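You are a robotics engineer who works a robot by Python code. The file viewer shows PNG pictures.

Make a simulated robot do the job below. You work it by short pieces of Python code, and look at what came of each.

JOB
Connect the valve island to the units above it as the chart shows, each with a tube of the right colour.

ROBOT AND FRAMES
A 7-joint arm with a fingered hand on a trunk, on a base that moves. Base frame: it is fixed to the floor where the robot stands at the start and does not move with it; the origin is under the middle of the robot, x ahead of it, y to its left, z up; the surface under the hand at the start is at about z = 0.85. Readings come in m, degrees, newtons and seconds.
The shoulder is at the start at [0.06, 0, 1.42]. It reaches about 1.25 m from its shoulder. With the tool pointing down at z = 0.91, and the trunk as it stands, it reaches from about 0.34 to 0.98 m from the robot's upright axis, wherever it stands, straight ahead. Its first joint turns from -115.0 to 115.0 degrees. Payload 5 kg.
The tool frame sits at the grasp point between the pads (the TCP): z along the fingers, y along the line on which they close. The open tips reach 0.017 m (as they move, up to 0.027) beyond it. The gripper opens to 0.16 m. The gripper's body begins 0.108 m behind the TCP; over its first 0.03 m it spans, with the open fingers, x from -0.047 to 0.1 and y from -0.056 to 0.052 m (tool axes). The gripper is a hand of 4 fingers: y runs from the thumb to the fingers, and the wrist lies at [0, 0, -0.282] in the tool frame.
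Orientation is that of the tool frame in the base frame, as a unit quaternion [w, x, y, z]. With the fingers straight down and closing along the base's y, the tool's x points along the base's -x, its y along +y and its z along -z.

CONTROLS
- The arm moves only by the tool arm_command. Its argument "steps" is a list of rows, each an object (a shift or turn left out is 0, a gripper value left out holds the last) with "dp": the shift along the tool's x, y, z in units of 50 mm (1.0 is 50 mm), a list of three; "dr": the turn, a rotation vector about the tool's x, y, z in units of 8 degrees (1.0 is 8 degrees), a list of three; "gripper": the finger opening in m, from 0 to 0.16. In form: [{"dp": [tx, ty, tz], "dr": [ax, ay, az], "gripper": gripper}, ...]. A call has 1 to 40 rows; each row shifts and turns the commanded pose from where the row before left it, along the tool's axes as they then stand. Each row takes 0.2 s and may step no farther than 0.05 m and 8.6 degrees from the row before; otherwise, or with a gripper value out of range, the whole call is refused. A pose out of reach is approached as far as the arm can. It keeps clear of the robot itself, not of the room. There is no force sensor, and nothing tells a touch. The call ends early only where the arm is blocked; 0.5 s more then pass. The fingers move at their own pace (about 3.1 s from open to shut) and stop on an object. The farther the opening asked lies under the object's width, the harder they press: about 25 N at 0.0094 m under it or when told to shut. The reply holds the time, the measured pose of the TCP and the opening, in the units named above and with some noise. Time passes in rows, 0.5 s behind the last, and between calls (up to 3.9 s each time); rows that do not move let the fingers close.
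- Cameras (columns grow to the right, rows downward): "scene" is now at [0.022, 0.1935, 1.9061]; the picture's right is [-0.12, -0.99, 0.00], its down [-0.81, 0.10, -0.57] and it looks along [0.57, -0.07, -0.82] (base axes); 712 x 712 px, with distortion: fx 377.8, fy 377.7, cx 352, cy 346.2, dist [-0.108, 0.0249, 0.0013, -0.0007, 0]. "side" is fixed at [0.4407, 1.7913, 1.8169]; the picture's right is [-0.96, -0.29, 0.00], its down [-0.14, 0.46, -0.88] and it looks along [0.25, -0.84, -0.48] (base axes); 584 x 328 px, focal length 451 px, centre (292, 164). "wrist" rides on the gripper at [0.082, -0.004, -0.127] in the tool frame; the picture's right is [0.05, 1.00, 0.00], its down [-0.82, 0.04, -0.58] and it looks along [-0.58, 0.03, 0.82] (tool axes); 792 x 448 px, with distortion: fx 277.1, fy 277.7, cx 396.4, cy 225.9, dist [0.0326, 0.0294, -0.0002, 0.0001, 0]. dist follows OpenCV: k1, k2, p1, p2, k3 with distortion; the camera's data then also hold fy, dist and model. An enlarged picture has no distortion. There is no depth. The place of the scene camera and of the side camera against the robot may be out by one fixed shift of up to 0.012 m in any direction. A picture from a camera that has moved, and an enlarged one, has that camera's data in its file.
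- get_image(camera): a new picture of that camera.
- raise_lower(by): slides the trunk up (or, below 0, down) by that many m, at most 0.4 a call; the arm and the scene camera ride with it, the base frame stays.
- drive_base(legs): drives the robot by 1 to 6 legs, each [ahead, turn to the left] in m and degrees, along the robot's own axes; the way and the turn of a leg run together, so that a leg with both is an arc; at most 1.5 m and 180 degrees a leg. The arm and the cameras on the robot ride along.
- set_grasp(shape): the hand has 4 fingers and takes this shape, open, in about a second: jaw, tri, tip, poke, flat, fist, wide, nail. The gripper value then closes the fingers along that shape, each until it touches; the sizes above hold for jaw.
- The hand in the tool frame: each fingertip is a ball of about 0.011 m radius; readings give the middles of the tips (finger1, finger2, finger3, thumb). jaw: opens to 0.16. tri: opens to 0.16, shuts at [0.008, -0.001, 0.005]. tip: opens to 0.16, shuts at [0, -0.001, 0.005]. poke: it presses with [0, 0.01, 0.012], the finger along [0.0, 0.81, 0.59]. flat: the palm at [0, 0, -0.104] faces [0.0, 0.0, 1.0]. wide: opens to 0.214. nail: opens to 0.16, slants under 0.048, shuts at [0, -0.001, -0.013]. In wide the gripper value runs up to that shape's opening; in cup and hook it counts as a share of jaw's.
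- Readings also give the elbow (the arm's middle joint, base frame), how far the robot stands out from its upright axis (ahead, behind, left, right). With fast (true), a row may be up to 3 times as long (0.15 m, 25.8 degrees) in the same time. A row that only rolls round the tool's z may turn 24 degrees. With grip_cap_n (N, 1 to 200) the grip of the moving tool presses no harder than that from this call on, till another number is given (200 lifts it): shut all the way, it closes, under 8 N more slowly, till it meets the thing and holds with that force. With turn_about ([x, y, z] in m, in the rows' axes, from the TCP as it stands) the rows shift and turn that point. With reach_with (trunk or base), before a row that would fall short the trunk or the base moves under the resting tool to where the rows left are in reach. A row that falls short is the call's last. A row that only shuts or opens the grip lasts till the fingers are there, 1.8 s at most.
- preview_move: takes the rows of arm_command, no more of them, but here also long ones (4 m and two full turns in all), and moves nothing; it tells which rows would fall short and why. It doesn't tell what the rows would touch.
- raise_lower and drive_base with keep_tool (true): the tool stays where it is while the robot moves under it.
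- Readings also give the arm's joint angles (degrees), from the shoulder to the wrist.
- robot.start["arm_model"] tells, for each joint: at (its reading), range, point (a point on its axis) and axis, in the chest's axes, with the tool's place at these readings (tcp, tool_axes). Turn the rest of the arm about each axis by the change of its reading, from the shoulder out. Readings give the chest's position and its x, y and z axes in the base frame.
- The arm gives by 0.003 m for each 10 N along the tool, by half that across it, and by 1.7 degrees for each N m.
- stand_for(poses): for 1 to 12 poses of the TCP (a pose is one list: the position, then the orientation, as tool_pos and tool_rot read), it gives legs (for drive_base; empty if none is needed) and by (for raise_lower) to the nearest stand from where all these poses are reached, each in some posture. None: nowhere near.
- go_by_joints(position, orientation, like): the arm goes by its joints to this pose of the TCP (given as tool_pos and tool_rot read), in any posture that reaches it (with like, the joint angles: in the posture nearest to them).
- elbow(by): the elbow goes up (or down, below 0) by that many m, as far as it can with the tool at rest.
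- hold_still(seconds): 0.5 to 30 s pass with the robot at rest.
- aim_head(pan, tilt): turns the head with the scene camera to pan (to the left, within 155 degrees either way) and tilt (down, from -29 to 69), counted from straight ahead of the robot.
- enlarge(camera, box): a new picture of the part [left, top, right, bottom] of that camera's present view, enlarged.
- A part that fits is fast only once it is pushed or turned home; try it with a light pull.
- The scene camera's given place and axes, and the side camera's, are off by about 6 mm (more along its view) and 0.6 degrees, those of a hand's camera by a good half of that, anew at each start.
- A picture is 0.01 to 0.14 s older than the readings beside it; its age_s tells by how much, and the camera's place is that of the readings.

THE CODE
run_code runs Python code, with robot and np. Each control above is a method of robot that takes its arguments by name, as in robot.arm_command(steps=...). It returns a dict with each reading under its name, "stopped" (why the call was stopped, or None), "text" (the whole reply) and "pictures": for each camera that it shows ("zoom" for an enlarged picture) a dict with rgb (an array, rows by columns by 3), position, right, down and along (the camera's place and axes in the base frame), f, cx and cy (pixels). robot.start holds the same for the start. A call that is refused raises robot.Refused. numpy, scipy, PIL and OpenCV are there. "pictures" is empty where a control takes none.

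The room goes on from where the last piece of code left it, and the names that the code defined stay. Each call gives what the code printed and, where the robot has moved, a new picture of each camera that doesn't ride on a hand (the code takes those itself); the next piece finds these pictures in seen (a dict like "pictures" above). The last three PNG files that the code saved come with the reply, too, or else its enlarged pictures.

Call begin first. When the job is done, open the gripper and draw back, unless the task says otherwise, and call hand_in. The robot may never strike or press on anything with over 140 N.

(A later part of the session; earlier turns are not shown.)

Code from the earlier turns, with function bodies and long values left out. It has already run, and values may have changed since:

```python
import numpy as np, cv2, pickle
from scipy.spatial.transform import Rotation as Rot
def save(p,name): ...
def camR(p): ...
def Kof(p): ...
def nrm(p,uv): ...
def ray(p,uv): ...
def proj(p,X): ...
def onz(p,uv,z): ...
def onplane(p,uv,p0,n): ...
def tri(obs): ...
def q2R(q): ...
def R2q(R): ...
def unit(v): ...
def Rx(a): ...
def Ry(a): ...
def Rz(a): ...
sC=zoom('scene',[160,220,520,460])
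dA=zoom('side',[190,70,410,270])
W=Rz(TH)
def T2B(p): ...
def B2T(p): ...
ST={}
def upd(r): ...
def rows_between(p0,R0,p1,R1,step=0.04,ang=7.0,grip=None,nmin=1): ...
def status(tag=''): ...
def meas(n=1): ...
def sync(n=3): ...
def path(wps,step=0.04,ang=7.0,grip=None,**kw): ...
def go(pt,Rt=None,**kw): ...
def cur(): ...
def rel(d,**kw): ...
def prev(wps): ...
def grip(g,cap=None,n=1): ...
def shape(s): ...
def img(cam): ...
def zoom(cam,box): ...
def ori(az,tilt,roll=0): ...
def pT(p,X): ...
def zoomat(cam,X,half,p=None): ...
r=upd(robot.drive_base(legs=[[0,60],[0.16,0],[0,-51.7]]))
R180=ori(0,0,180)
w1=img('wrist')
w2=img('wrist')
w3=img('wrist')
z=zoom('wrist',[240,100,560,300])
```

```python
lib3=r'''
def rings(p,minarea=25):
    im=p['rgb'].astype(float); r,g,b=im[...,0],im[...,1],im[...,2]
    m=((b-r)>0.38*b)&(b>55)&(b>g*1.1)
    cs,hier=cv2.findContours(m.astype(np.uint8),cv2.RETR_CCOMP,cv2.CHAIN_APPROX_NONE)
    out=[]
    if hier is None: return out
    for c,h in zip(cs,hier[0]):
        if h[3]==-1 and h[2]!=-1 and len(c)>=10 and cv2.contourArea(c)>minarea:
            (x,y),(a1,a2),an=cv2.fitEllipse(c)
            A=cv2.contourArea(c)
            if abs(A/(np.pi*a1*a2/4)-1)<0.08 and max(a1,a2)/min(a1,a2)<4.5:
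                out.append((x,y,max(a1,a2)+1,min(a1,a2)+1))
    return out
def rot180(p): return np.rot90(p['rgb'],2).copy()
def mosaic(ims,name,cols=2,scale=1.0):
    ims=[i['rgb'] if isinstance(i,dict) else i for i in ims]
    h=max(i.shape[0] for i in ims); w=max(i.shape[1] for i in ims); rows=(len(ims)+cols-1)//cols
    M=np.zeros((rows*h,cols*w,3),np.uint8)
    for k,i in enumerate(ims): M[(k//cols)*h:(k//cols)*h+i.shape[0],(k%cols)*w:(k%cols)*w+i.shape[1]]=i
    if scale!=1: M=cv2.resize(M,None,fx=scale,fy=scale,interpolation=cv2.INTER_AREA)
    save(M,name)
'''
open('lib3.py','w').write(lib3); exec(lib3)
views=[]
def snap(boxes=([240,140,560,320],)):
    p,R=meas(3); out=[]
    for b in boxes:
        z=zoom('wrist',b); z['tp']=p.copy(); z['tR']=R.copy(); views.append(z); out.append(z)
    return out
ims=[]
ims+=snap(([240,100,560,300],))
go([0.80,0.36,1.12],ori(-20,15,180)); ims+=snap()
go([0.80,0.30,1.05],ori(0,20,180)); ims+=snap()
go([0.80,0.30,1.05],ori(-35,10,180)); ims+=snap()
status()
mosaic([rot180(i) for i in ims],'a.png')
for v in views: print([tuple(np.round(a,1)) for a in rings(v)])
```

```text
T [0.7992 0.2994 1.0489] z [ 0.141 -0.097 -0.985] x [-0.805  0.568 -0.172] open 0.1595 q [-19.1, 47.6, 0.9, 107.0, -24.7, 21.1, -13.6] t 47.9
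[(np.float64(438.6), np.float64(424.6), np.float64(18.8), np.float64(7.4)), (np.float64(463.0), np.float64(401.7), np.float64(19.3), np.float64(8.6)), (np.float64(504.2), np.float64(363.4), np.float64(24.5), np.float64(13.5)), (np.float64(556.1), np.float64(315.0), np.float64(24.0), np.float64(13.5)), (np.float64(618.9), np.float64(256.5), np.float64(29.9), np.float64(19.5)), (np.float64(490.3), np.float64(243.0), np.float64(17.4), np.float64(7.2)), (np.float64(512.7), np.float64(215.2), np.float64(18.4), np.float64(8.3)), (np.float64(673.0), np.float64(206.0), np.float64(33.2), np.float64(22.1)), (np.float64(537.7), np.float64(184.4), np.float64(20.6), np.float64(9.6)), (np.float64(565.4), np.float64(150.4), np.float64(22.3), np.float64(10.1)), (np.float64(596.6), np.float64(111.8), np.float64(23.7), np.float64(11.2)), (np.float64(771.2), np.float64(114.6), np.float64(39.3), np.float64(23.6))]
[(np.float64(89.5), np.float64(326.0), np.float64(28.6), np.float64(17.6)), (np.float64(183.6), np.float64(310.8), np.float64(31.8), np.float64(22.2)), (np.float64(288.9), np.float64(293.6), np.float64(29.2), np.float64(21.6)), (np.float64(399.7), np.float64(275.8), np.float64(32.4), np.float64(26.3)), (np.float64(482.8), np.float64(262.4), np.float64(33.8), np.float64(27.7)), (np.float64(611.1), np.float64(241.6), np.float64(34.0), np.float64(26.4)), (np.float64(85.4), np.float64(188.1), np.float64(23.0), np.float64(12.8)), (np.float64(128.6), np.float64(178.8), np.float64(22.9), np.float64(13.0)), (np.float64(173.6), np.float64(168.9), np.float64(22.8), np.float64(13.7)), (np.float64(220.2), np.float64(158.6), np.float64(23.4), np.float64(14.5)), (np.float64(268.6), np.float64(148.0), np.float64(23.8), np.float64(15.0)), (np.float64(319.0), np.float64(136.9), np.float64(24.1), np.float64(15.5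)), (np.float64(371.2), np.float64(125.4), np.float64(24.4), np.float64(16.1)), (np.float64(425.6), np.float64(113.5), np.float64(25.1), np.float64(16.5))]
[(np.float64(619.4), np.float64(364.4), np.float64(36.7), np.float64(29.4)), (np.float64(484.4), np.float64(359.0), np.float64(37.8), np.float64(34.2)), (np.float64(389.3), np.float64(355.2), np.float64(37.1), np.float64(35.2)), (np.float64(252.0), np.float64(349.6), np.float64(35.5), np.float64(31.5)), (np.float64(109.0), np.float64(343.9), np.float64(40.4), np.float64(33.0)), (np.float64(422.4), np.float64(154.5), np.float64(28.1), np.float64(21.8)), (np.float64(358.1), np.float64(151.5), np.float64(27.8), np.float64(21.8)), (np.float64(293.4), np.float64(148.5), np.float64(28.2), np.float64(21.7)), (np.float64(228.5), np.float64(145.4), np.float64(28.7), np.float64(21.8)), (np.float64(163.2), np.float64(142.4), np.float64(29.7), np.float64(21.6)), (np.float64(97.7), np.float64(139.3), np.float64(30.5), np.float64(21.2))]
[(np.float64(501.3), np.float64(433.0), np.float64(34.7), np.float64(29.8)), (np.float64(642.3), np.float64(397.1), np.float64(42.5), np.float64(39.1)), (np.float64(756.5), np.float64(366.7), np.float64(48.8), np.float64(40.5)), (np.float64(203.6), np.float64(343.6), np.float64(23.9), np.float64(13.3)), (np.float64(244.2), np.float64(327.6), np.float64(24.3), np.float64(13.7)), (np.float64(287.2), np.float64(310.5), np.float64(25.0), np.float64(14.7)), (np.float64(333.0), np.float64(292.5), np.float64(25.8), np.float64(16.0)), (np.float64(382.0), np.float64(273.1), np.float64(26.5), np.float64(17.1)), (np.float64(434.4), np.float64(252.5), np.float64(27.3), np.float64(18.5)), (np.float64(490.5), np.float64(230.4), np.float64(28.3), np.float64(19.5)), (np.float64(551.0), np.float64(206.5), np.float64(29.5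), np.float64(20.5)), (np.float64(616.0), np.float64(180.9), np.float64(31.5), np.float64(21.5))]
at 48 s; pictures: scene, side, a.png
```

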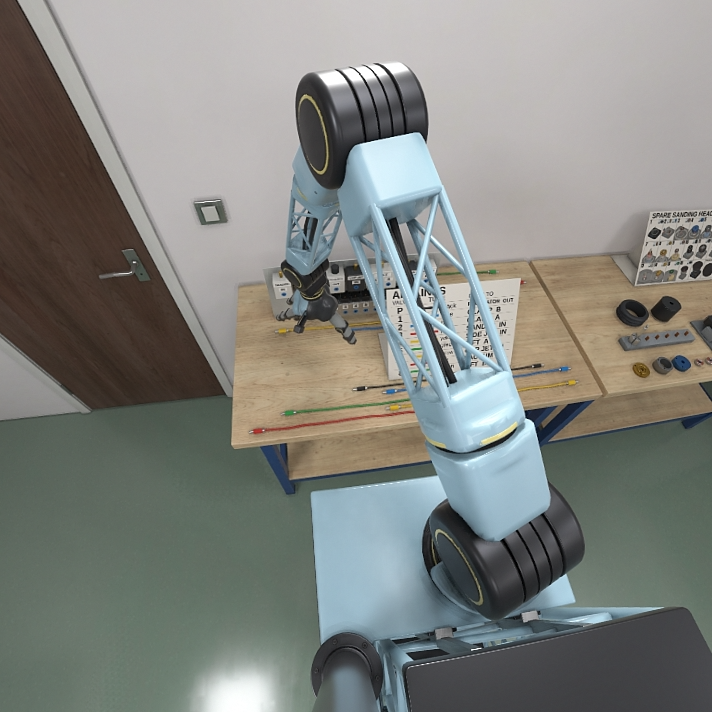

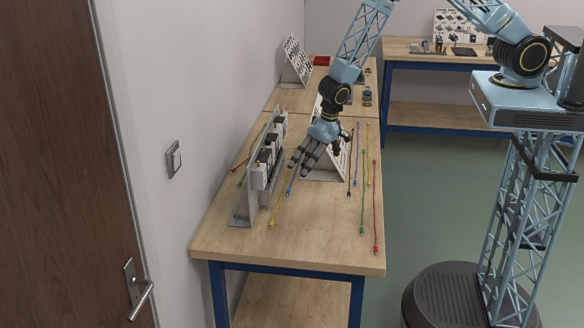

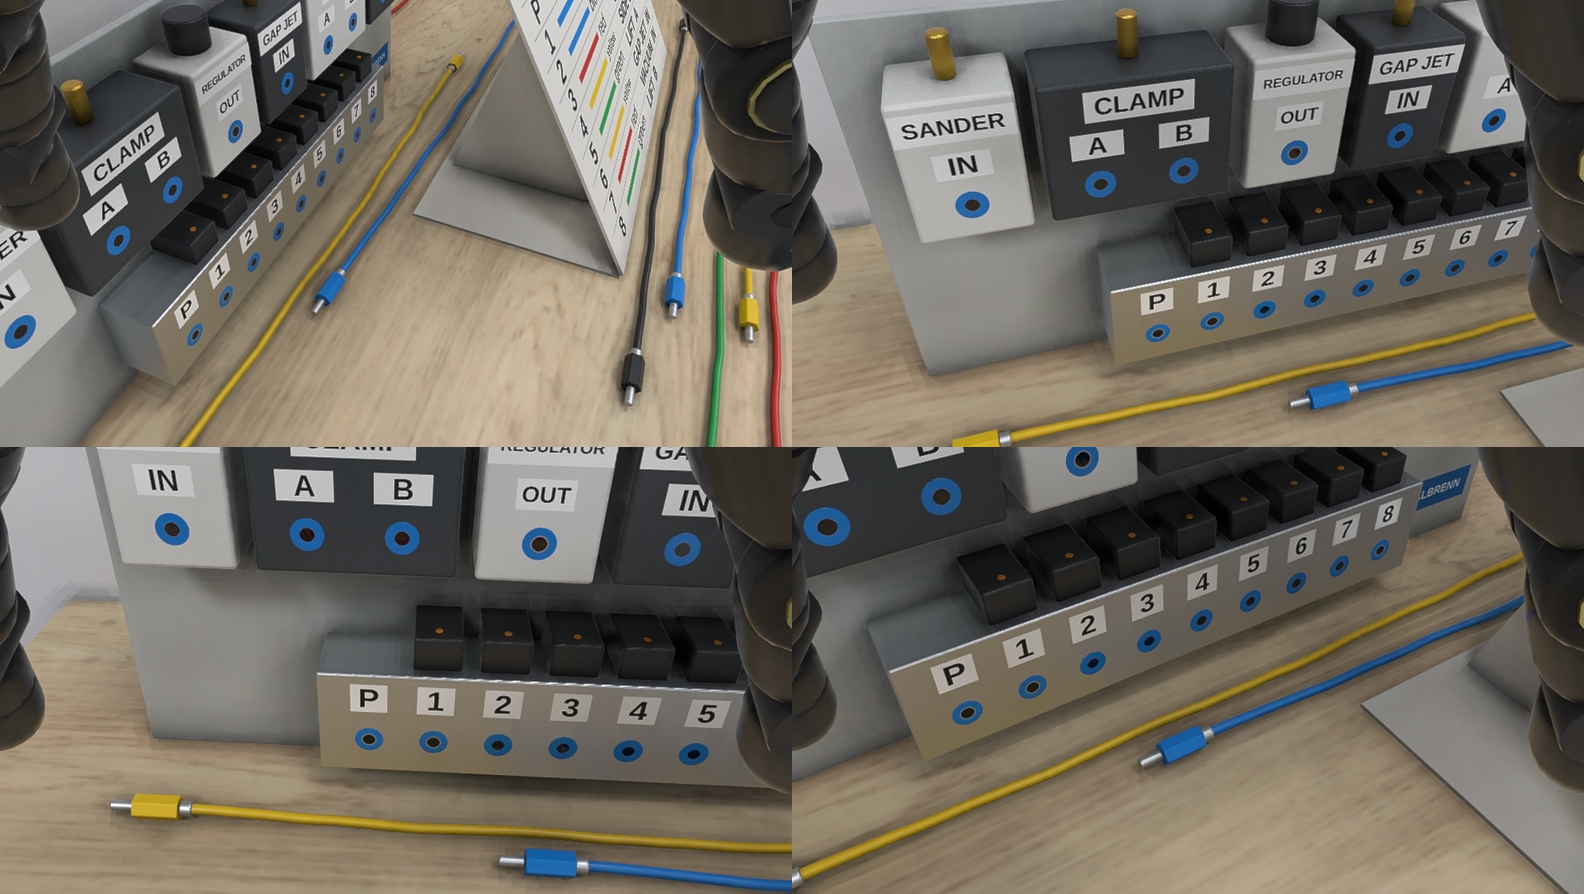

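```python
P0={}
for n,a,b in [('P',(422.4,154.5),(616,180.9)),('5',(97.7,139.3),(333,292.5)),('CA',(484.4,359),(756.5,366.7)),('REG',(252,349.6),(501.3,433))]:
    X,e=tri([(views[2],a),(views[3],b)]); print(n,B2T(X),e)
X,e=tri([(views[1],(425.6,113.5)),(views[0],(596.6,111.8)),(views[2],(422.4,154.5)),(views[3],(616,180.9))]); print(B2T(X),e)
for v in views:
    print(v['tR'].T@(v['position']-v['tp']), (v['tR'].T@camR(v)).T.ravel())
ims=[]
go([0.80,0.30,1.22],ori(0,10,180))
go([0.82,0.10,1.22],ori(0,5,180)); ims+=snap()
go([0.86,-0.05,1.21],ori(0,0,180)); ims+=snap()
go([0.88,-0.10,1.21],ori(30,0,180)); ims+=snap()
go([0.88,0.12,1.21],ori(-30,0,180)); ims+=snap()
status()
mosaic([rot180(i) for i in ims],'a.png')
```

```text
P [0.9803 0.3248 0.8927] [0.0015, 0.0015]
5 [0.9821 0.1433 0.8904] [0.0011, 0.0011]
CA [0.9776 0.352  1.0147] [0.0012, 0.0012]
REG [0.9794 0.2453 1.0129] [0.0007, 0.0007]
[0.9814 0.324  0.8926] [0.0012, 0.0027, 0.0025, 0.0007]
[ 0.0823 -0.0054 -0.127 ] [ 0.051   0.9987 -0.0009 -0.8155  0.0411 -0.5773 -0.5765  0.0302  0.8165]
[ 0.0822 -0.0052 -0.1271] [ 0.0514  0.9987  0.0011 -0.8164  0.0426 -0.5758 -0.5751  0.0287  0.8176]
[ 0.0824 -0.0029 -0.1256] [ 0.0546  0.9985 -0.0004 -0.8155  0.0443 -0.577  -0.5762  0.0318  0.8167]
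[ 0.0823 -0.0039 -0.1264] [ 0.053   0.9986  0.0006 -0.8136  0.0436 -0.5798 -0.579   0.0303  0.8148]
pose err [-0.0027 -0.0008 -0.0038] 0.27
 T [0.8775 0.1206 1.2084] z [ 0.004  0.001 -1.   ] x [-0.865  0.501 -0.004] open 0.1595 q [11.9, 41.2, 18.2, 93.4, -16.0, 47.7, -48.1] t 63.3
at 63 s; pictures: scene, side, a.png
```

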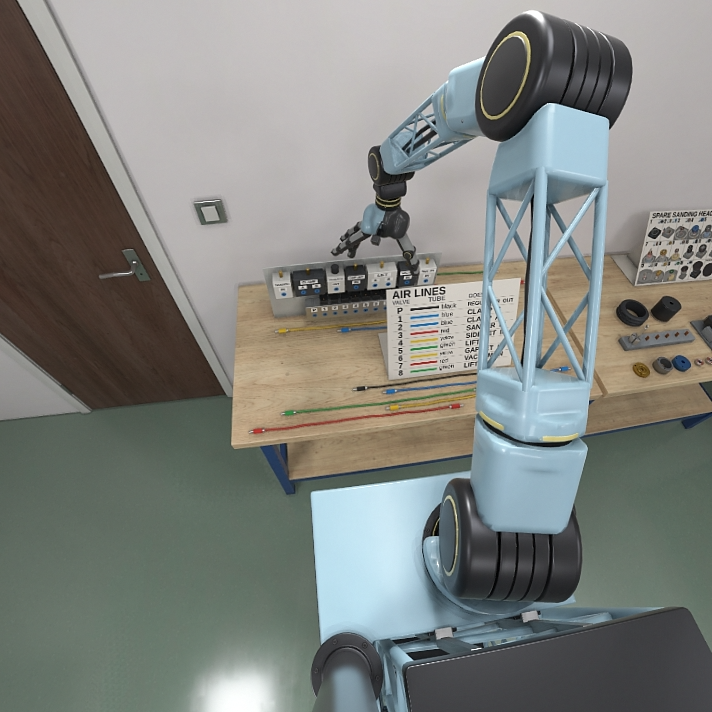

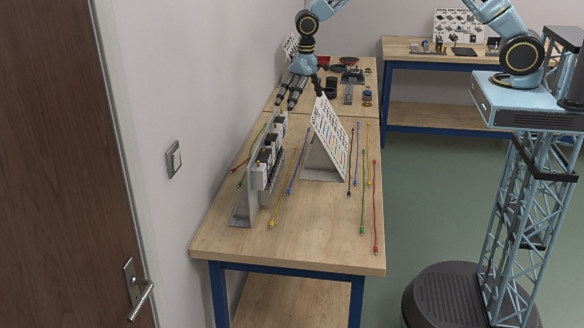

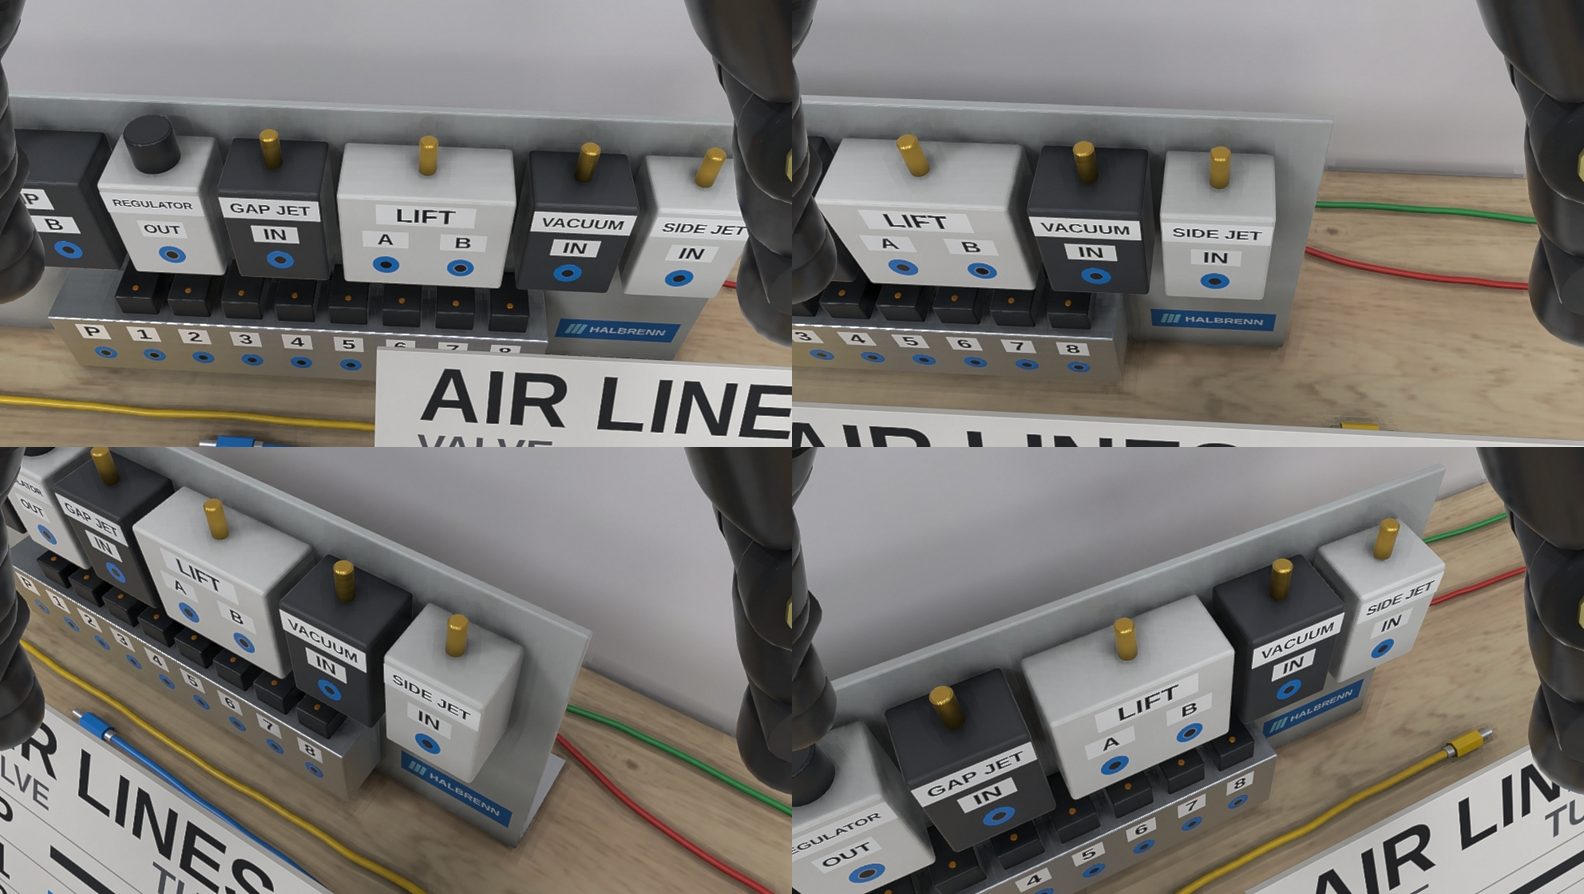

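```python
for i in range(5):
    r=robot.hold_still(seconds=0.5); p=img('wrist'); print(r['tool_pos'],r['tool_rot'],r['joint angles'],r['chest position'],p['position'],p['along'])
print(ST['cp'],R2q(ST['cR']))
for v in views:
    print(v['tR'].T@(v['position']-v['tp']), (v['tR'].T@camR(v)).T.ravel())
for v in views[4:]:
    print([tuple(B2T(onplane(v,a[:2],T2B([0.98,0,0]),W[:,0]))[1:].round(3).tolist()) for a in rings(v)])
for v in views[:4]:
    print([tuple(B2T(onplane(v,a[:2],T2B([0.98,0,0]),W[:,0]))[1:].round(3).tolist()) for a in rings(v)])
```

```text
[0.8505, 0.2475, 1.2084] [0.002, 0.188, 0.982, 0.001] [11.9, 41.2, 18.2, 93.4, -16.0, 47.7, -48.1] [0.0782, 0.1386, 1.4196] [0.7712 0.2728 1.3352] [ 0.5511 -0.1827 -0.8142]
[0.8505, 0.2475, 1.2084] [0.002, 0.188, 0.982, 0.001] [11.9, 41.2, 18.2, 93.4, -16.0, 47.7, -48.1] [0.0782, 0.1386, 1.4196] [0.7712 0.2728 1.3352] [ 0.5511 -0.1827 -0.8142]
[0.8505, 0.2475, 1.2084] [0.002, 0.188, 0.982, 0.001] [11.9, 41.2, 18.2, 93.4, -16.0, 47.7, -48.1] [0.0782, 0.1386, 1.4196] [0.7712 0.2728 1.3352] [ 0.5511 -0.1828 -0.8142]
[0.8505, 0.2475, 1.2084] [0.002, 0.188, 0.982, 0.001] [11.9, 41.2, 18.2, 93.4, -16.0, 47.7, -48.1] [0.0782, 0.1386, 1.4196] [0.7712 0.2728 1.3352] [ 0.5511 -0.1827 -0.8142]
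[0.8505, 0.2475, 1.2084] [0.002, 0.188, 0.982, 0.001] [11.9, 41.2, 18.2, 93.4, -16.0, 47.7, -48.1] [0.0782, 0.1386, 1.4196] [0.7712 0.2728 1.3352] [ 0.5511 -0.1827 -0.8142]
[0.853  0.2473 1.21  ] [0.0, 0.18738131458572452, 0.9822872507286887, 0.0]
[ 0.0823 -0.0054 -0.127 ] [ 0.051   0.9987 -0.0009 -0.8155  0.0411 -0.5773 -0.5765  0.0302  0.8165]
[ 0.0822 -0.0052 -0.1271] [ 0.0514  0.9987  0.0011 -0.8164  0.0426 -0.5758 -0.5751  0.0287  0.8176]
[ 0.0824 -0.0029 -0.1256] [ 0.0546  0.9985 -0.0004 -0.8155  0.0443 -0.577  -0.5762  0.0318  0.8167]
[ 0.0823 -0.0039 -0.1264] [ 0.053   0.9986  0.0006 -0.8136  0.0436 -0.5798 -0.579   0.0303  0.8148]
[ 0.0836 -0.0051 -0.1274] [ 0.0505  0.9987 -0.0017 -0.8147  0.0402 -0.5785 -0.5777  0.0306  0.8157]
[ 0.0812 -0.006  -0.1256] [ 0.0526  0.9986 -0.0005 -0.8159  0.0427 -0.5766 -0.5758  0.0307  0.817 ]
[ 0.0837 -0.0043 -0.1264] [ 0.0524  0.9986  0.0008 -0.8157  0.0432 -0.5769 -0.5762  0.0296  0.8168]
[ 0.0826 -0.0054 -0.1271] [ 0.0517  0.9987 -0.0021 -0.8153  0.041  -0.5776 -0.5767  0.0315  0.8164]
[(0.311, 1.01), (0.247, 1.01), (0.181, 1.01), (0.117, 1.009), (0.072, 1.009), (0.008, 1.008), (-0.058, 1.008), (0.328, 0.888), (0.292, 0.888), (0.255, 0.888), (0.218, 0.887), (0.182, 0.887), (0.145, 0.887)]
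[(0.119, 1.008), (0.075, 1.008), (0.011, 1.007), (-0.056, 1.007), (0.185, 0.885), (0.148, 0.885), (0.112, 0.885), (0.075, 0.884), (0.038, 0.884)]
[(0.193, 1.0), (0.127, 0.999), (0.081, 0.999), (0.016, 0.999), (0.082, 0.872), (-0.052, 0.999)]
[(-0.057, 1.009), (0.009, 1.01), (0.072, 1.01), (0.117, 1.011), (0.18, 1.011), (0.072, 0.889), (0.108, 0.889), (0.145, 0.89), (0.246, 1.012)]
[(0.077, 1.015), (0.12, 1.016), (0.182, 1.016), (0.246, 1.016), (0.308, 1.017), (0.184, 0.899), (0.219, 0.899), (0.352, 1.017), (0.254, 0.899), (0.29, 0.899), (0.325, 0.899), (0.414, 1.018)]
[(0.116, 1.012), (0.179, 1.012), (0.244, 1.012), (0.307, 1.013), (0.351, 1.013), (0.414, 1.013), (0.071, 0.891), (0.107, 0.891), (0.143, 0.891), (0.179, 0.892), (0.215, 0.892), (0.252, 0.892), (0.288, 0.892), (0.324, 0.892)]
[(0.417, 1.013), (0.353, 1.012), (0.309, 1.012), (0.245, 1.012), (0.18, 1.012), (0.326, 0.891), (0.289, 0.891), (0.253, 0.891), (0.217, 0.891), (0.181, 0.891), (0.145, 0.891)]
[(0.245, 1.013), (0.308, 1.014), (0.351, 1.015), (0.037, 0.893), (0.073, 0.893), (0.109, 0.894), (0.145, 0.894), (0.181, 0.894), (0.217, 0.894), (0.252, 0.894), (0.288, 0.895), (0.324, 0.895)]
at 66 s; pictures: scene, side
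```

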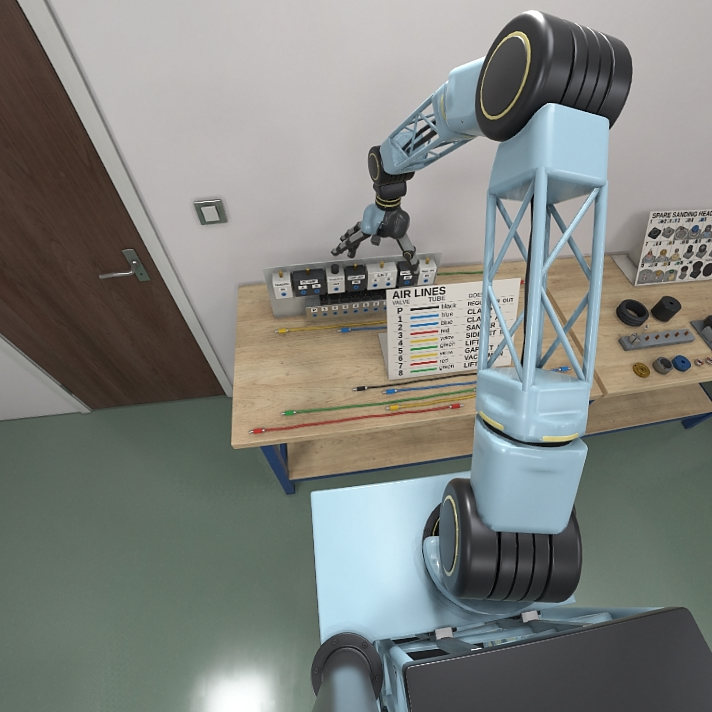

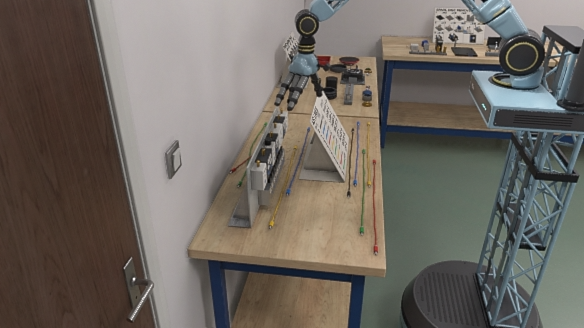

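```python
from scipy.optimize import least_squares
PORT={str(k):np.array([0.98,0.325-0.036*i,0.892]) for i,k in enumerate(['P',1,2,3,4,5,6,7,8])}
for k,v in dict(SAN=0.415,CA=0.352,CB=0.308,REG=0.245,GAP=0.181,LA=0.117,LB=0.073,VAC=0.009,SIDE=-0.056).items(): PORT[k]=np.array([0.98,v,1.012])
names=list(PORT)
def assoc(v,tol=0.022):
    out=[]
    for a in rings(v):
        X=B2T(onplane(v,a[:2],T2B([0.98,0,0]),W[:,0]))
        d=[np.hypot(X[1]-PORT[k][1],(X[2]-PORT[k][2])*0.4) for k in names]
        if min(d)<0.015: out.append((names[int(np.argmin(d))],np.array(a[:2]),a[2]))
    return out
obs=[(v,assoc(v)) for v in views]
def corr(v,m):
    q=dict(v); R=camR(v); R2=R@Rot.from_rotvec(m[3:6]).as_matrix()
    q['position']=np.array(v['position'])+R@m[:3]; q['right'],q['down'],q['along']=R2.T; return q
def res(x):
    m=x[:6]; Ps=x[6:].reshape(-1,3); r=[]
    for v,o in obs:
        q=corr(v,m)
        for k,uv,_ in o: r+=list(pT(q,Ps[names.index(k)])-uv)
    return np.array(r+list(m[:3]/0.004*0.3)+list(m[3:]/0.006*0.3))
x0=np.r_[np.zeros(6),np.array([PORT[k] for k in names]).ravel()]
s=least_squares(res,x0,x_scale=0.001); print(np.sqrt(np.mean(s.fun**2)),np.abs(s.fun).max()); print(s.x[:3],np.degrees(s.x[3:6]))
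for k,p in zip(names,s.x[6:].reshape(-1,3)): print(k,p)
i=0
for v,o in obs:
    n=2*len(o); print(s.fun[i:i+n].reshape(-1,2).mean(0),s.fun[i:i+n].reshape(-1,2).std(0)); i+=n
```

```text
0.6689535866393709 1.795802489016296
[-0.0053 -0.0006  0.    ] [-0.181  -0.0612  0.0828]
P [0.9782 0.3192 0.8943]
1 [0.978  0.2833 0.8944]
2 [0.9781 0.2473 0.8941]
3 [0.978  0.2113 0.8939]
4 [0.9781 0.1753 0.8936]
5 [0.9778 0.1393 0.8934]
6 [0.9774 0.103  0.8935]
7 [0.9772 0.0672 0.8933]
8 [0.9779 0.0308 0.8929]
SAN [0.9786 0.4096 1.0142]
CA [0.9782 0.3466 1.0143]
CB [0.9781 0.3026 1.0142]
REG [0.9776 0.2398 1.0137]
GAP [0.9775 0.1748 1.0134]
LA [0.9774 0.1114 1.0133]
LB [0.9773 0.0673 1.0131]
VAC [0.9768 0.0042 1.0133]
SIDE [ 0.9768 -0.0608  1.0128]
[-0.6448  0.0463] [0.1227 0.2378]
[1.0279 0.17  ] [0.4836 0.1699]
[-1.1557  0.1946] [0.3116 0.2829]
[ 0.0118 -0.4727] [0.3737 0.265 ]
[ 0.2391 -0.4585] [0.3561 0.4248]
[ 0.5584 -0.5353] [0.2657 0.5853]
[-0.7176  0.295 ] [0.1658 0.236 ]
[0.2541 1.052 ] [0.2867 0.2326]
at 66 s; pictures: none, as the robot has not moved
```

```python
MOUNT=s.x[:6].copy()
for k,p in zip(names,s.x[6:].reshape(-1,3)): PORT[k]=p
go([0.90,0.10,1.30],ori(0,0,180))
go([0.90,-0.30,1.28],ori(0,-10,180)); a1=img('wrist')
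go([0.92,-0.45,1.20],ori(70,10,180)); a2=img('wrist'); status()
go([0.92,-0.40,1.30],ori(40,0,180))
go([0.95,-0.35,1.30],ori(-70,0,180)); a3=img('wrist'); status()
mosaic([rot180(a1),rot180(a2),rot180(a3)],'a.png')
```

```text
pose err [-0.0053  0.022   0.0097] 11.54
 T [ 0.9147 -0.428   1.2097] z [ 0.04   0.122 -0.992] x [-0.516 -0.848 -0.125] open 0.1595 q [50.5, 80.9, 70.1, 29.4, -60.8, 89.2, -172.9] t 74.0
pose err [0.0099 0.0227 0.0083] 11.98
pose err [0.0202 0.0183 0.006 ] 11.73
 T [ 0.9702 -0.3317  1.306 ] z [-0.047 -0.027 -0.999] x [-0.151  0.988 -0.02 ] open 0.1595 q [39.0, 73.2, 59.8, 27.4, -58.1, 94.2, -25.4] t 79.7
at 80 s; pictures: scene, side, a.png
```

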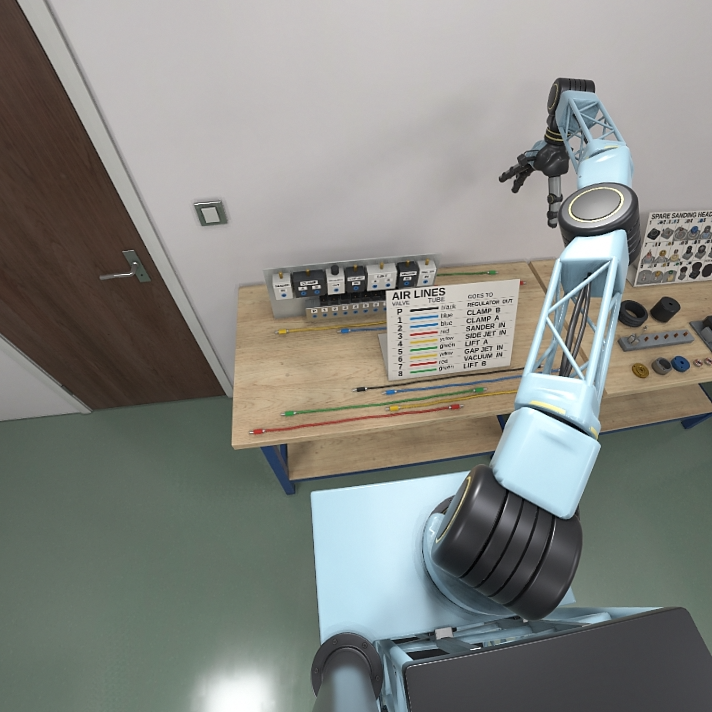

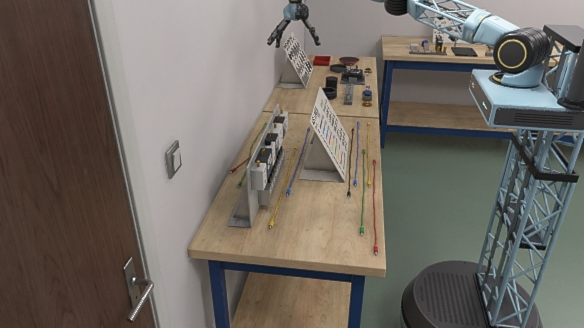

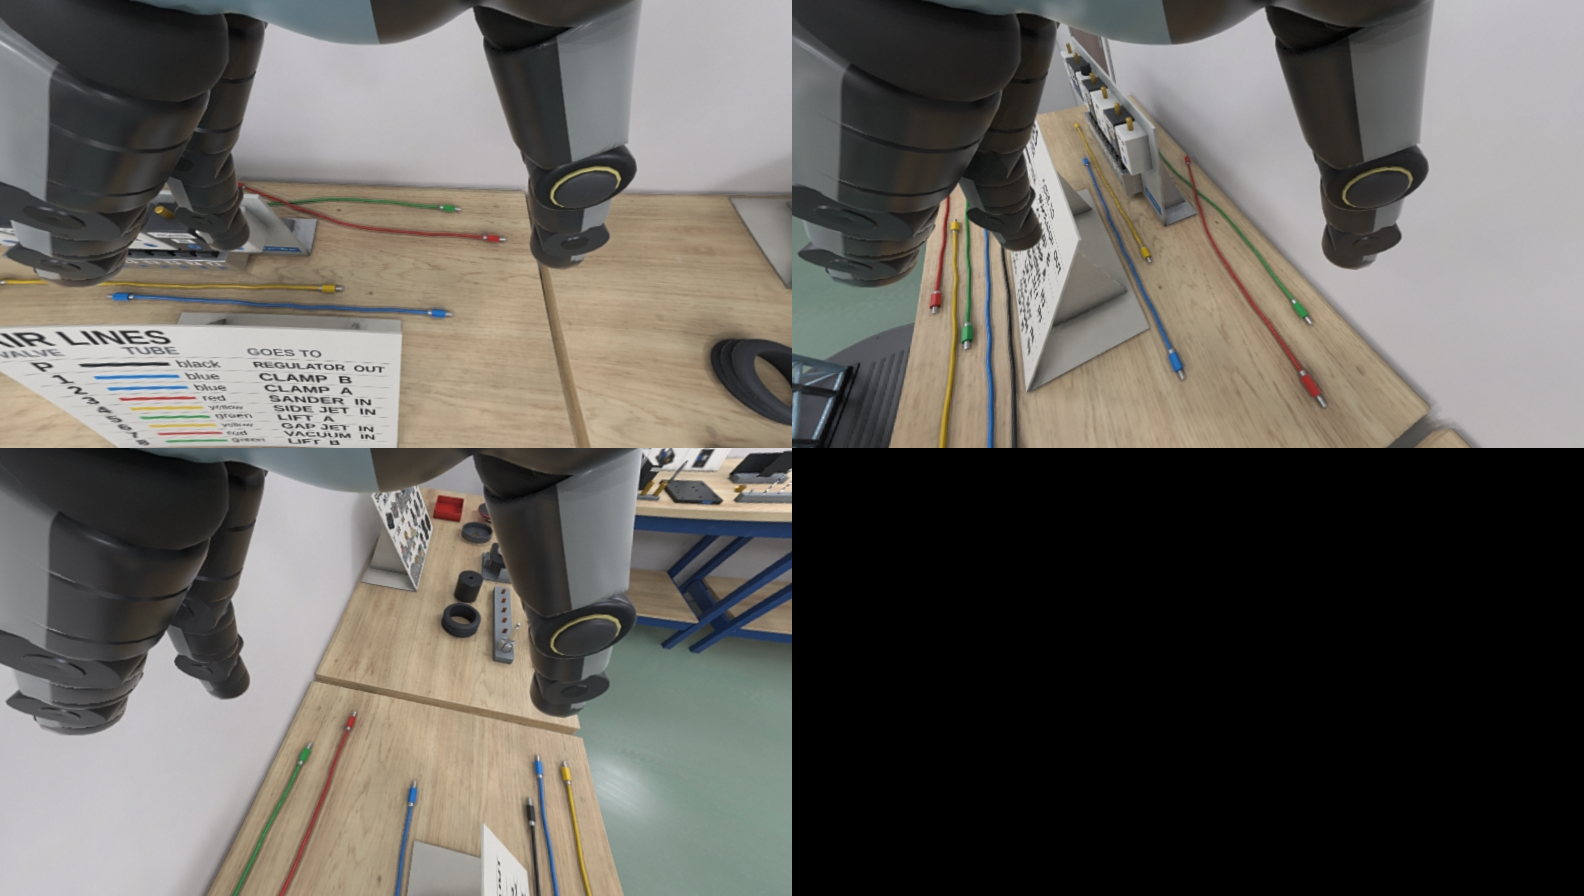

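```python
print(ST['r']['text'])
lib4=r'''
AM=robot.start['arm_model']
Q0=np.array(AM['at']); QR=np.array(AM['range']); AP=np.array(AM['point']); AA=np.array([unit(a) for a in AM['axis']])
def fk(q,chest=None):
    """returns tool pos, R, joint points, axes in the table frame"""
    r=ST['r']; cp=np.array(r['chest position']); cR=np.array(r['chest axes']).T
    cp=B2T(cp); cR=W.T@cR
    if chest is not None: cp=np.array(chest[:3],float); cR=Rz(chest[3])
    R=np.eye(3); t=np.zeros(3); pts=[]; axs=[]
    for i in range(7):
        pts.append(cp+cR@(R@AP[i]+t)); axs.append(cR@R@AA[i])
        Ri=Rot.from_rotvec(AA[i]*np.radians(q[i]-Q0[i])).as_matrix()
        t=R@(AP[i]-Ri@AP[i])+t; R=R@Ri
    return cp+cR@(R@np.array(AM['tcp'])+t), cR@R@np.array(AM['tool_axes']).T, np.array(pts), np.array(axs)
def ik(p,R,q0,chest=None,it=60,w=0.02):
    q=np.array(q0,float); mid=QR.mean(1); half=(QR[:,1]-QR[:,0])/2
    for k in range(it):
        pp,RR,pts,axs=fk(q,chest)
        e=np.r_[p-pp,0.3*Rot.from_matrix(R@RR.T).as_rotvec()]
        J=np.vstack([np.cross(axs,pp-pts).T,0.3*axs.T])
        Ji=J.T@np.linalg.inv(J@J.T+1e-4*np.eye(6))
        g=-w*((q-mid)/half)**5*5 if k<it-8 else np.zeros(7)
        dq=np.degrees(Ji@e+(np.eye(7)-Ji@J)@g); dq*=min(1,15/np.abs(dq).max())
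        q=np.clip(q+dq,QR[:,0],QR[:,1])
    return q,np.linalg.norm(e)
def qnow(): return np.array(ST['r']['joint angles'],float)
NOMC=np.array([0.0825,-0.0047,-0.1266]); NOMR=np.array([[0.0522,0.9986,-0.0004],[-0.8153,0.0422,-0.5774],[-0.5767,0.0305,0.8164]]).T
u_,s_,v_=np.linalg.svd(NOMR); NOMR=u_@v_
def toolfromcam(p):
    R=camR(p)@NOMR.T; return np.array(p['position'])-R@NOMC,R
def sync(n=1):
    upd(robot.hold_still(seconds=0.5)); p,R=toolfromcam(img('wrist'))
    ST['cp']=(p+ST['p'])/2; ST['cR']=Rot.from_matrix(np.array([R,ST['R']])).mean().as_matrix()
class Short(Exception): pass
def path(wps,step=0.04,ang=7.0,grip=None,tol=0.006,atol=2.0,soft=False,**kw):
    p,R=ST['cp'],ST['cR']; rows=[]
    for pt,Rt in wps:
        p1=p if pt is None else T2B(pt); R1=R if Rt is None else W@Rt
        rows+=rows_between(p,R,p1,R1,step,ang,grip); p,R=p1,R1
    bad=False
    for i in range(0,len(rows),40):
        r=upd(robot.arm_command(steps=rows[i:i+40],**kw))
        if r.get('stopped') or 'short' in r['text']: bad=True; break
    e=np.linalg.norm(ST['p']-p); ea=np.degrees(np.linalg.norm(Rot.from_matrix(R.T@ST['R']).as_rotvec()))
    if bad or e>tol or ea>atol:
        print('pose err',B2T(ST['p']-p),round(ea,2)); print(r['text']); sync()
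        if soft: return False
        raise Short()
    ST['cp'],ST['cR']=p,R
    return True
def goj(pt,Rt,like=None):
    kw={} if like is None else {'like':[float(a) for a in like]}
    r=upd(robot.go_by_joints(position=[float(a) for a in T2B(pt)],orientation=R2q(W@Rt),**kw))
    ST['cp'],ST['cR']=T2B(pt),W@Rt
    if r.get('stopped') or np.linalg.norm(ST['p']-ST['cp'])>0.005: print(r['text']); sync(); raise Short()
def gori(az,tilt,lean=0):
    """grasp orientation: stem points to azimuth az; lean>0 leans the hand to the left of the stem's direction"""
    return Rz(az)@Rx(-lean)@ori(0,tilt,0)
'''
open('lib4.py','w').write(lib4); exec(lib4)
sync(); print(cur()); print(fk(qnow())[:2])
print(gori(0,45,25))
for ch in [(0.098,0.125,1.42,-1),(0.098,0.125,1.25,-1),(0.15,0.0,1.3,0)]:
  print(ch)
  for nm,p,R in [('ins low 8',[0.95,0.03,0.895],gori(0,45,25)),('ins low P',[0.95,0.32,0.895],gori(0,45,25)),('ins up',[0.95,-0.06,1.01],gori(0,45,25)),('ins up',[0.95,0.41,1.01],gori(0,45,25)),('pick L',[0.65,0.3,0.86],gori(90,45,5)),('pick R',[0.65,-0.3,0.86],gori(-90,45,5)),('pick back',[1.14,-0.39,0.86],gori(-90,45,5)),('pick toward',[0.65,0.1,0.86],gori(180,45,5))]:
    out=[]
    for q0 in ([0,50,0,90,0,30,120],[0,50,0,90,0,30,-120],[0,50,0,90,120,-30,0],[0,50,0,90,-120,-30,0]):
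        q,e=ik(np.array(p),R,q0,ch); out.append((q.round().astype(int).tolist(),round(e,3)))
    print(nm,out)
```

```text
clock: 79.7
tool_pos: [1.0082, -0.1864, 1.306]
tool_rot: [-0.007, 0.594, 0.804, -0.026]
opening: 0.1595
shape: tip
fingertips: [[0.0297, 0.1253, -0.0152], [0.0, 0.0904, 0.0059], [-0.03, 0.1251, -0.0146], [0.0002, -0.0919, 0.0036]]
joint angles: [39.0, 73.2, 59.8, 27.4, -58.1, 94.2, -25.4]
elbow: [0.5686, -0.0752, 1.547]
joints allow a turn about the tool's z of: [200.0, -140.0]
trunk travel left (down, up): [-0.775, 0.215]
robot x, y, heading: [0.0784, 0.1384, 7.6]
stands out: [1.025, 0.31, 0.35, 0.491]
chest position: [0.0787, 0.1383, 1.4249]
chest axes: [[0.9919, 0.1274, 0.0], [-0.1274, 0.9919, 0.0001], [0.0, -0.0001, 1.0]]
head pan, tilt: [-6.7, 54.9]
(array([ 0.9701, -0.3329,  1.3061]), array([[-0.1509,  0.9873, -0.0487],
       [ 0.9884,  0.1498, -0.026 ],
       [-0.0184, -0.0521, -0.9985]]))
(array([ 0.9693, -0.3319,  1.3074]), array([[-0.1508,  0.9873, -0.0479],
       [ 0.9883,  0.1497, -0.0258],
       [-0.0183, -0.0512, -0.9985]]))
[[ 0.7071  0.      0.7071]
 [ 0.2988 -0.9063 -0.2988]
 [ 0.6409  0.4226 -0.6409]]
(0.098, 0.125, 1.42, -1)
ins low 8 [([-28, 81, -34, 100, 10, -33, 101], np.float64(0.0)), ([-58, 140, -92, 100, -26, -50, -143], np.float64(0.0)), ([-2, 73, -3, 100, 24, -42, 56], np.float64(0.0)), ([-10, 74, -12, 100, -158, 39, -112], np.float64(0.0))]
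ins low P [([-60, 90, -46, 90, 31, -7, 110], np.float64(0.0)), ([-74, 115, -75, 90, -64, -27, -123], np.float64(0.0)), ([-40, 77, -17, 90, 64, -29, 51], np.float64(0.0)), ([-55, 85, -39, 90, -125, 12, -101], np.float64(0.0))]
ins up [([-18, 67, -32, 107, -3, -34, 97], np.float64(0.0)), ([-45, 138, -103, 107, -23, -65, -150], np.float64(0.0)), ([11, 60, 2, 107, 18, -38, 49], np.float64(0.0)), ([11, 60, 3, 107, -162, 38, -132], np.float64(0.0))]
ins up [([-68, 82, -52, 91, 25, 5, 115], np.float64(0.0)), ([-51, 69, -26, 91, -88, 22, -151], np.float64(0.0)), ([-43, 66, -14, 91, 84, -31, 28], np.float64(0.0)), ([-71, 86, -58, 91, -116, -8, -99], np.float64(0.0))]
pick L [([49, 95, 47, 114, -77, 12, 36], np.float64(0.0)), ([37, 85, 35, 114, 62, 7, -93], np.float64(0.0)), ([-25, 80, -26, 114, 112, 74, -98], np.float64(0.0)), ([4, 73, 2, 114, -82, -44, 72], np.float64(0.0))]
pick R [([-17, 91, -45, 103, 69, 2, 119], np.float64(0.0)), ([-15, 89, -43, 103, -65, 1, -109], np.float64(0.0)), ([-10, 85, -37, 103, 91, -8, 90], np.float64(0.0)), ([-16, 91, -45, 103, -112, -2, -60], np.float64(0.0))]
pick back [([13, 108, -51, 6, 5, 61, 172], np.float64(0.14)), ([18, 108, -10, 2, -34, 65, -172], np.float64(0.156)), ([20, 109, 7, 2, 128, -65, -2], np.float64(0.152)), ([13, 110, -67, 6, -160, -61, 0], np.float64(0.139))]
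pick toward [([-42, 118, -80, 82, 87, 111, 172], np.float64(0.246)), ([2, 78, -1, 82, 2, 65, -97], np.float64(0.0)), ([33, 91, 45, 82, 131, -80, 117], np.float64(0.0)), ([-30, 94, -49, 82, -124, -84, 48], np.float64(0.0))]
(0.098, 0.125, 1.25, -1)
ins low 8 [([-30, 63, -37, 111, 1, -28, 101], np.float64(0.0)), ([-54, 132, -102, 111, -33, -66, -146], np.float64(0.0)), ([-2, 54, -2, 111, 28, -35, 49], np.float64(0.0)), ([-4, 54, -5, 111, -153, 34, -127], np.float64(0.0))]
ins low P [([-62, 72, -49, 101, 18, -4, 111], np.float64(0.0)), ([-56, 67, -40, 101, -118, 10, -120], np.float64(0.0)), ([-39, 59, -17, 101, 70, -27, 37], np.float64(0.0)), ([-58, 68, -43, 101, -124, 8, -112], np.float64(0.0))]
ins up [([-19, 49, -35, 113, -12, -24, 97], np.float64(0.0)), ([-40, 126, -113, 113, -34, -78, -154], np.float64(0.0)), ([11, 42, 3, 113, 26, -27, 40], np.float64(0.0)), ([12, 42, 4, 113, -154, 27, -141], np.float64(0.0))]
ins up [([-69, 65, -55, 97, 10, 10, 117], np.float64(0.0)), ([-38, 49, -7, 97, -87, 35, -171], np.float64(0.0)), ([-35, 49, -3, 97, 91, -37, 9], np.float64(0.0)), ([-75, 75, -68, 97, -119, -17, -105], np.float64(0.0))]
pick L [([52, 79, 56, 126, -67, 14, 40], np.float64(0.0)), ([27, 58, 27, 126, 78, 22, -92], np.float64(0.0)), ([-25, 59, -30, 126, 100, 70, -93], np.float64(0.0)), ([-3, 53, -5, 126, -87, -49, 85], np.float64(0.0))]
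pick R [([-20, 74, -52, 115, 57, 5, 119], np.float64(0.0)), ([-10, 65, -39, 115, -77, 10, -115], np.float64(0.0)), ([-4, 61, -32, 115, 95, -17, 70], np.float64(0.0)), ([-21, 76, -54, 115, -113, -7, -70], np.float64(0.0))]
pick back [([14, 98, -45, 7, 1, 67, 172], np.float64(0.096)), ([17, 99, -8, 2, -35, 71, -172], np.float64(0.131)), ([18, 100, 7, 2, 129, -71, -8], np.float64(0.102)), ([13, 100, -69, 7, -157, -68, -9], np.float64(0.096))]
pick toward [([-44, 114, -92, 92, 76, 115, 172], np.float64(0.192)), ([1, 61, -1, 94, 2, 71, -97], np.float64(0.0)), ([36, 76, 49, 94, 139, -84, 119], np.float64(0.0)), ([-34, 79, -55, 94, -133, -88, 45], np.float64(0.0))]
(0.15, 0.0, 1.3, 0)
ins low 8 [([-45, 69, -39, 114, 14, -27, 104], np.float64(0.0)), ([-73, 130, -90, 114, -40, -57, -138], np.float64(0.0)), ([-18, 59, -7, 114, 37, -40, 57], np.float64(0.0)), ([-27, 60, -17, 114, -146, 35, -112], np.float64(0.0))]
ins low P [([-74, 82, -54, 95, 28, 6, 116], np.float64(0.0)), ([-54, 66, -23, 95, -88, 25, -149], np.float64(0.0)), ([-46, 64, -12, 95, 85, -34, 30], np.float64(0.0)), ([-77, 87, -60, 95, -116, -11, -95], np.float64(0.0))]
ins up [([-37, 55, -42, 121, 0, -27, 102], np.float64(0.0)), ([-59, 129, -103, 121, -38, -72, -148], np.float64(0.0)), ([-6, 45, -4, 121, 31, -36, 50], np.float64(0.0)), ([-9, 45, -8, 121, -150, 34, -126], np.float64(0.0))]
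ins up [([-78, 74, -58, 90, 17, 19, 123], np.float64(0.0)), ([-40, 56, 3, 90, -84, 47, -170], np.float64(0.0)), ([-40, 56, 3, 90, 96, -46, 10], np.float64(0.0)), ([-84, 89, -76, 90, -119, -30, -88], np.float64(0.0))]
pick L [([15, 65, 29, 128, -58, -23, 51], np.float64(0.0)), ([1, 60, 14, 128, 116, 36, -115], np.float64(0.0)), ([-40, 65, -27, 128, 118, 71, -93], np.float64(0.0)), ([-6, 59, 8, 128, -65, -42, 70], np.float64(0.0))]
pick R [([-31, 77, -46, 124, 69, 1, 120], np.float64(0.0)), ([-29, 75, -44, 124, -67, 1, -105], np.float64(0.0)), ([-20, 68, -34, 124, 89, -13, 94], np.float64(0.0)), ([-31, 76, -45, 124, -113, -1, -58], np.float64(0.0))]
pick back [([4, 100, -57, 17, 12, 66, 172], np.float64(0.047)), ([12, 103, -5, 2, -41, 74, -172], np.float64(0.047)), ([12, 103, 11, 2, 122, -74, -1], np.float64(0.034)), ([7, 105, -98, 9, -128, -71, -5], np.float64(0.033))]
pick toward [([-58, 113, -82, 98, 81, 115, 172], np.float64(0.241)), ([-6, 63, 1, 99, 9, 62, -92], np.float64(0.0)), ([30, 81, 50, 99, 138, -75, 131], np.float64(0.0)), ([-42, 78, -46, 99, -128, -82, 53], np.float64(0.0))]
at 80 s; pictures: scene, side
```

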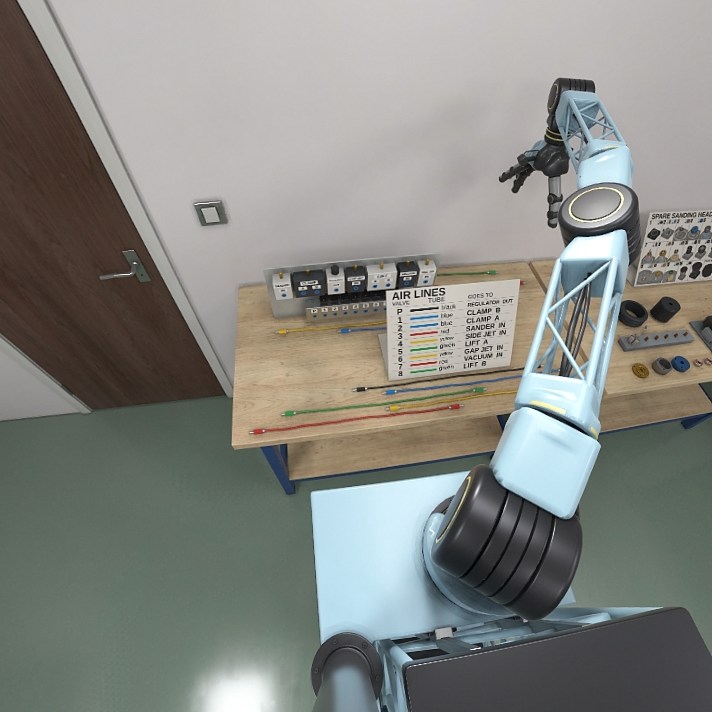

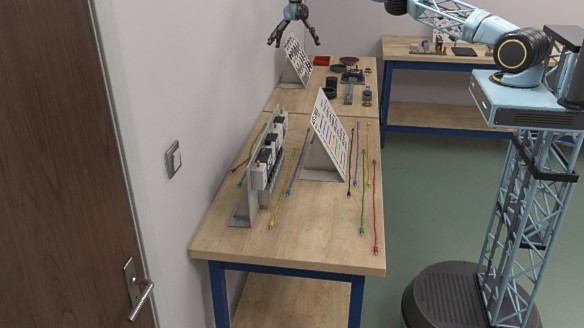

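```python
go([0.62,-0.10,1.32],ori(-90,0,180)); status()
def basepose():
    r=ST['r']; c=B2T(r['chest position']); ax=B2T(r['chest axes'][0]); return c,np.degrees(np.arctan2(ax[1],ax[0]))
def drive_to(u,v,hd=0):
    c,h=basepose(); d=np.array([u,v])-c[:2]; L=np.linalg.norm(d); a=np.degrees(np.arctan2(d[1],d[0]))
    if abs((a-h+180)%360-180)>100: a=a-180*np.sign(a); L=-L
    r=upd(robot.drive_base(legs=[[0,float(a-h)],[float(L),0],[0,float(hd-a)]])); sync(); print(basepose())
drive_to(0.16,-0.10); status()
z=zoom('scene',[120,200,520,480]); save(z,'a.png'); sD=z
```

```text
T [ 0.6173 -0.1016  1.3198] z [ 0.001 -0.002 -1.   ] x [ 0.001  1.    -0.002] open 0.1595 q [86.5, 38.9, 80.2, 122.0, -45.7, 59.8, 17.3] t 83.7
(array([ 0.1678, -0.0932,  1.4245]), np.float64(2.7919499213011285))
 T [ 0.7    -0.2832  1.3199] z [ 0.  0. -1.] x [-0.066  0.998  0.   ] open 0.1595 q [86.4, 38.7, 80.1, 122.0, -45.6, 59.7, 17.2] t 92.5
at 93 s; pictures: scene, side, a.png
```

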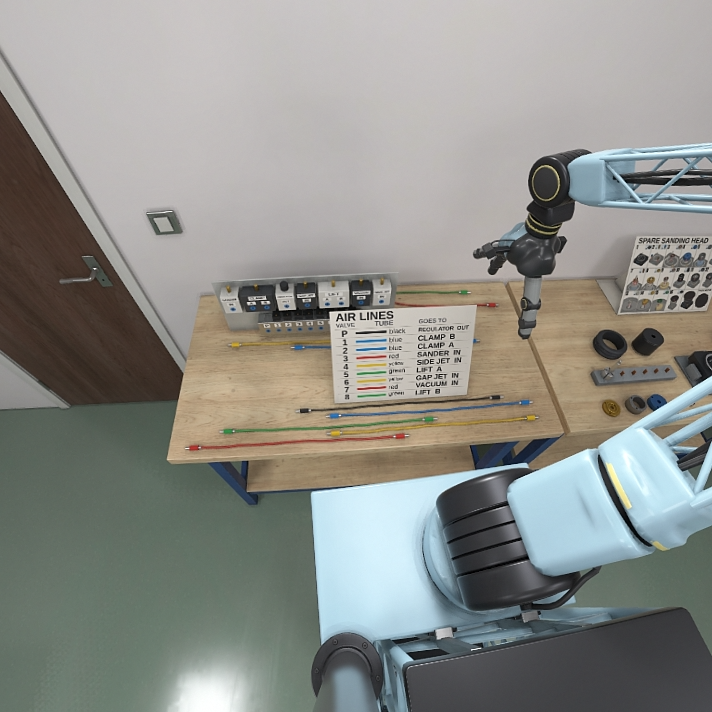

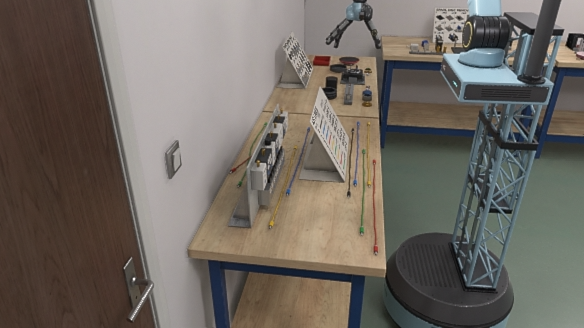

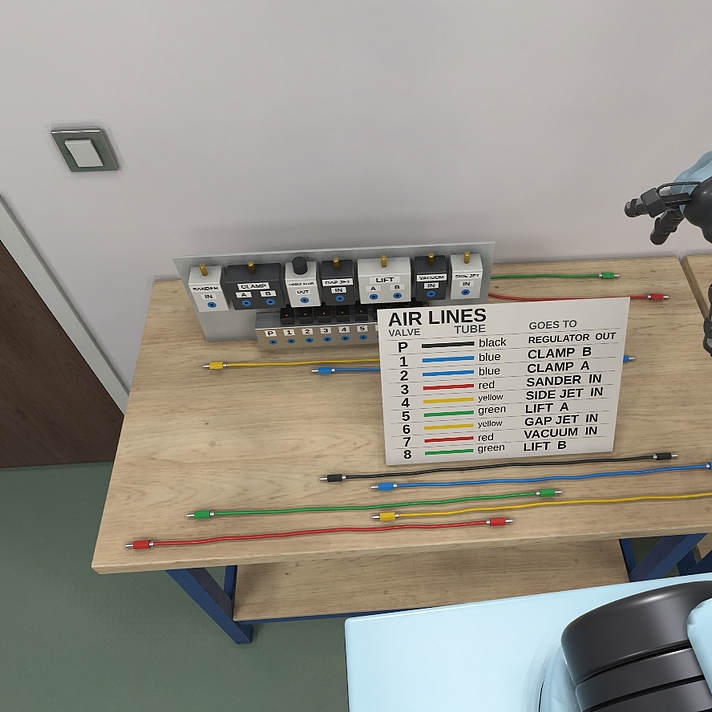

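```python
r=upd(robot.elbow(by=0.3)); sync(); status()
shape('jaw')
def wz(box=None):
    p=img('wrist') if box is None else zoom('wrist',box)
    return corr(p,MOUNT)
go([0.78,-0.10,1.30],ori(-90,0,180)); c1=wz(); 
go([0.80,-0.09,1.25],ori(-20,-10,180)); c2=wz(); status()
save(c1,'a.png'); save(c2,'b.png')
```

```text
T [ 0.7001 -0.2827  1.3196] z [ 0.  0. -1.] x [-0.066  0.998  0.   ] open 0.1595 q [57.2, 16.2, 36.9, 122.0, -13.6, 45.7, -12.8] t 95.8
 T [ 0.8006 -0.088   1.2495] z [-0.167  0.054 -0.984] x [-0.925  0.336  0.176] open 0.1589 q [41.8, 39.3, 50.4, 108.9, -29.9, 57.7, -44.2] t 101.0
at 101 s; pictures: scene, side, a.png, b.png
```

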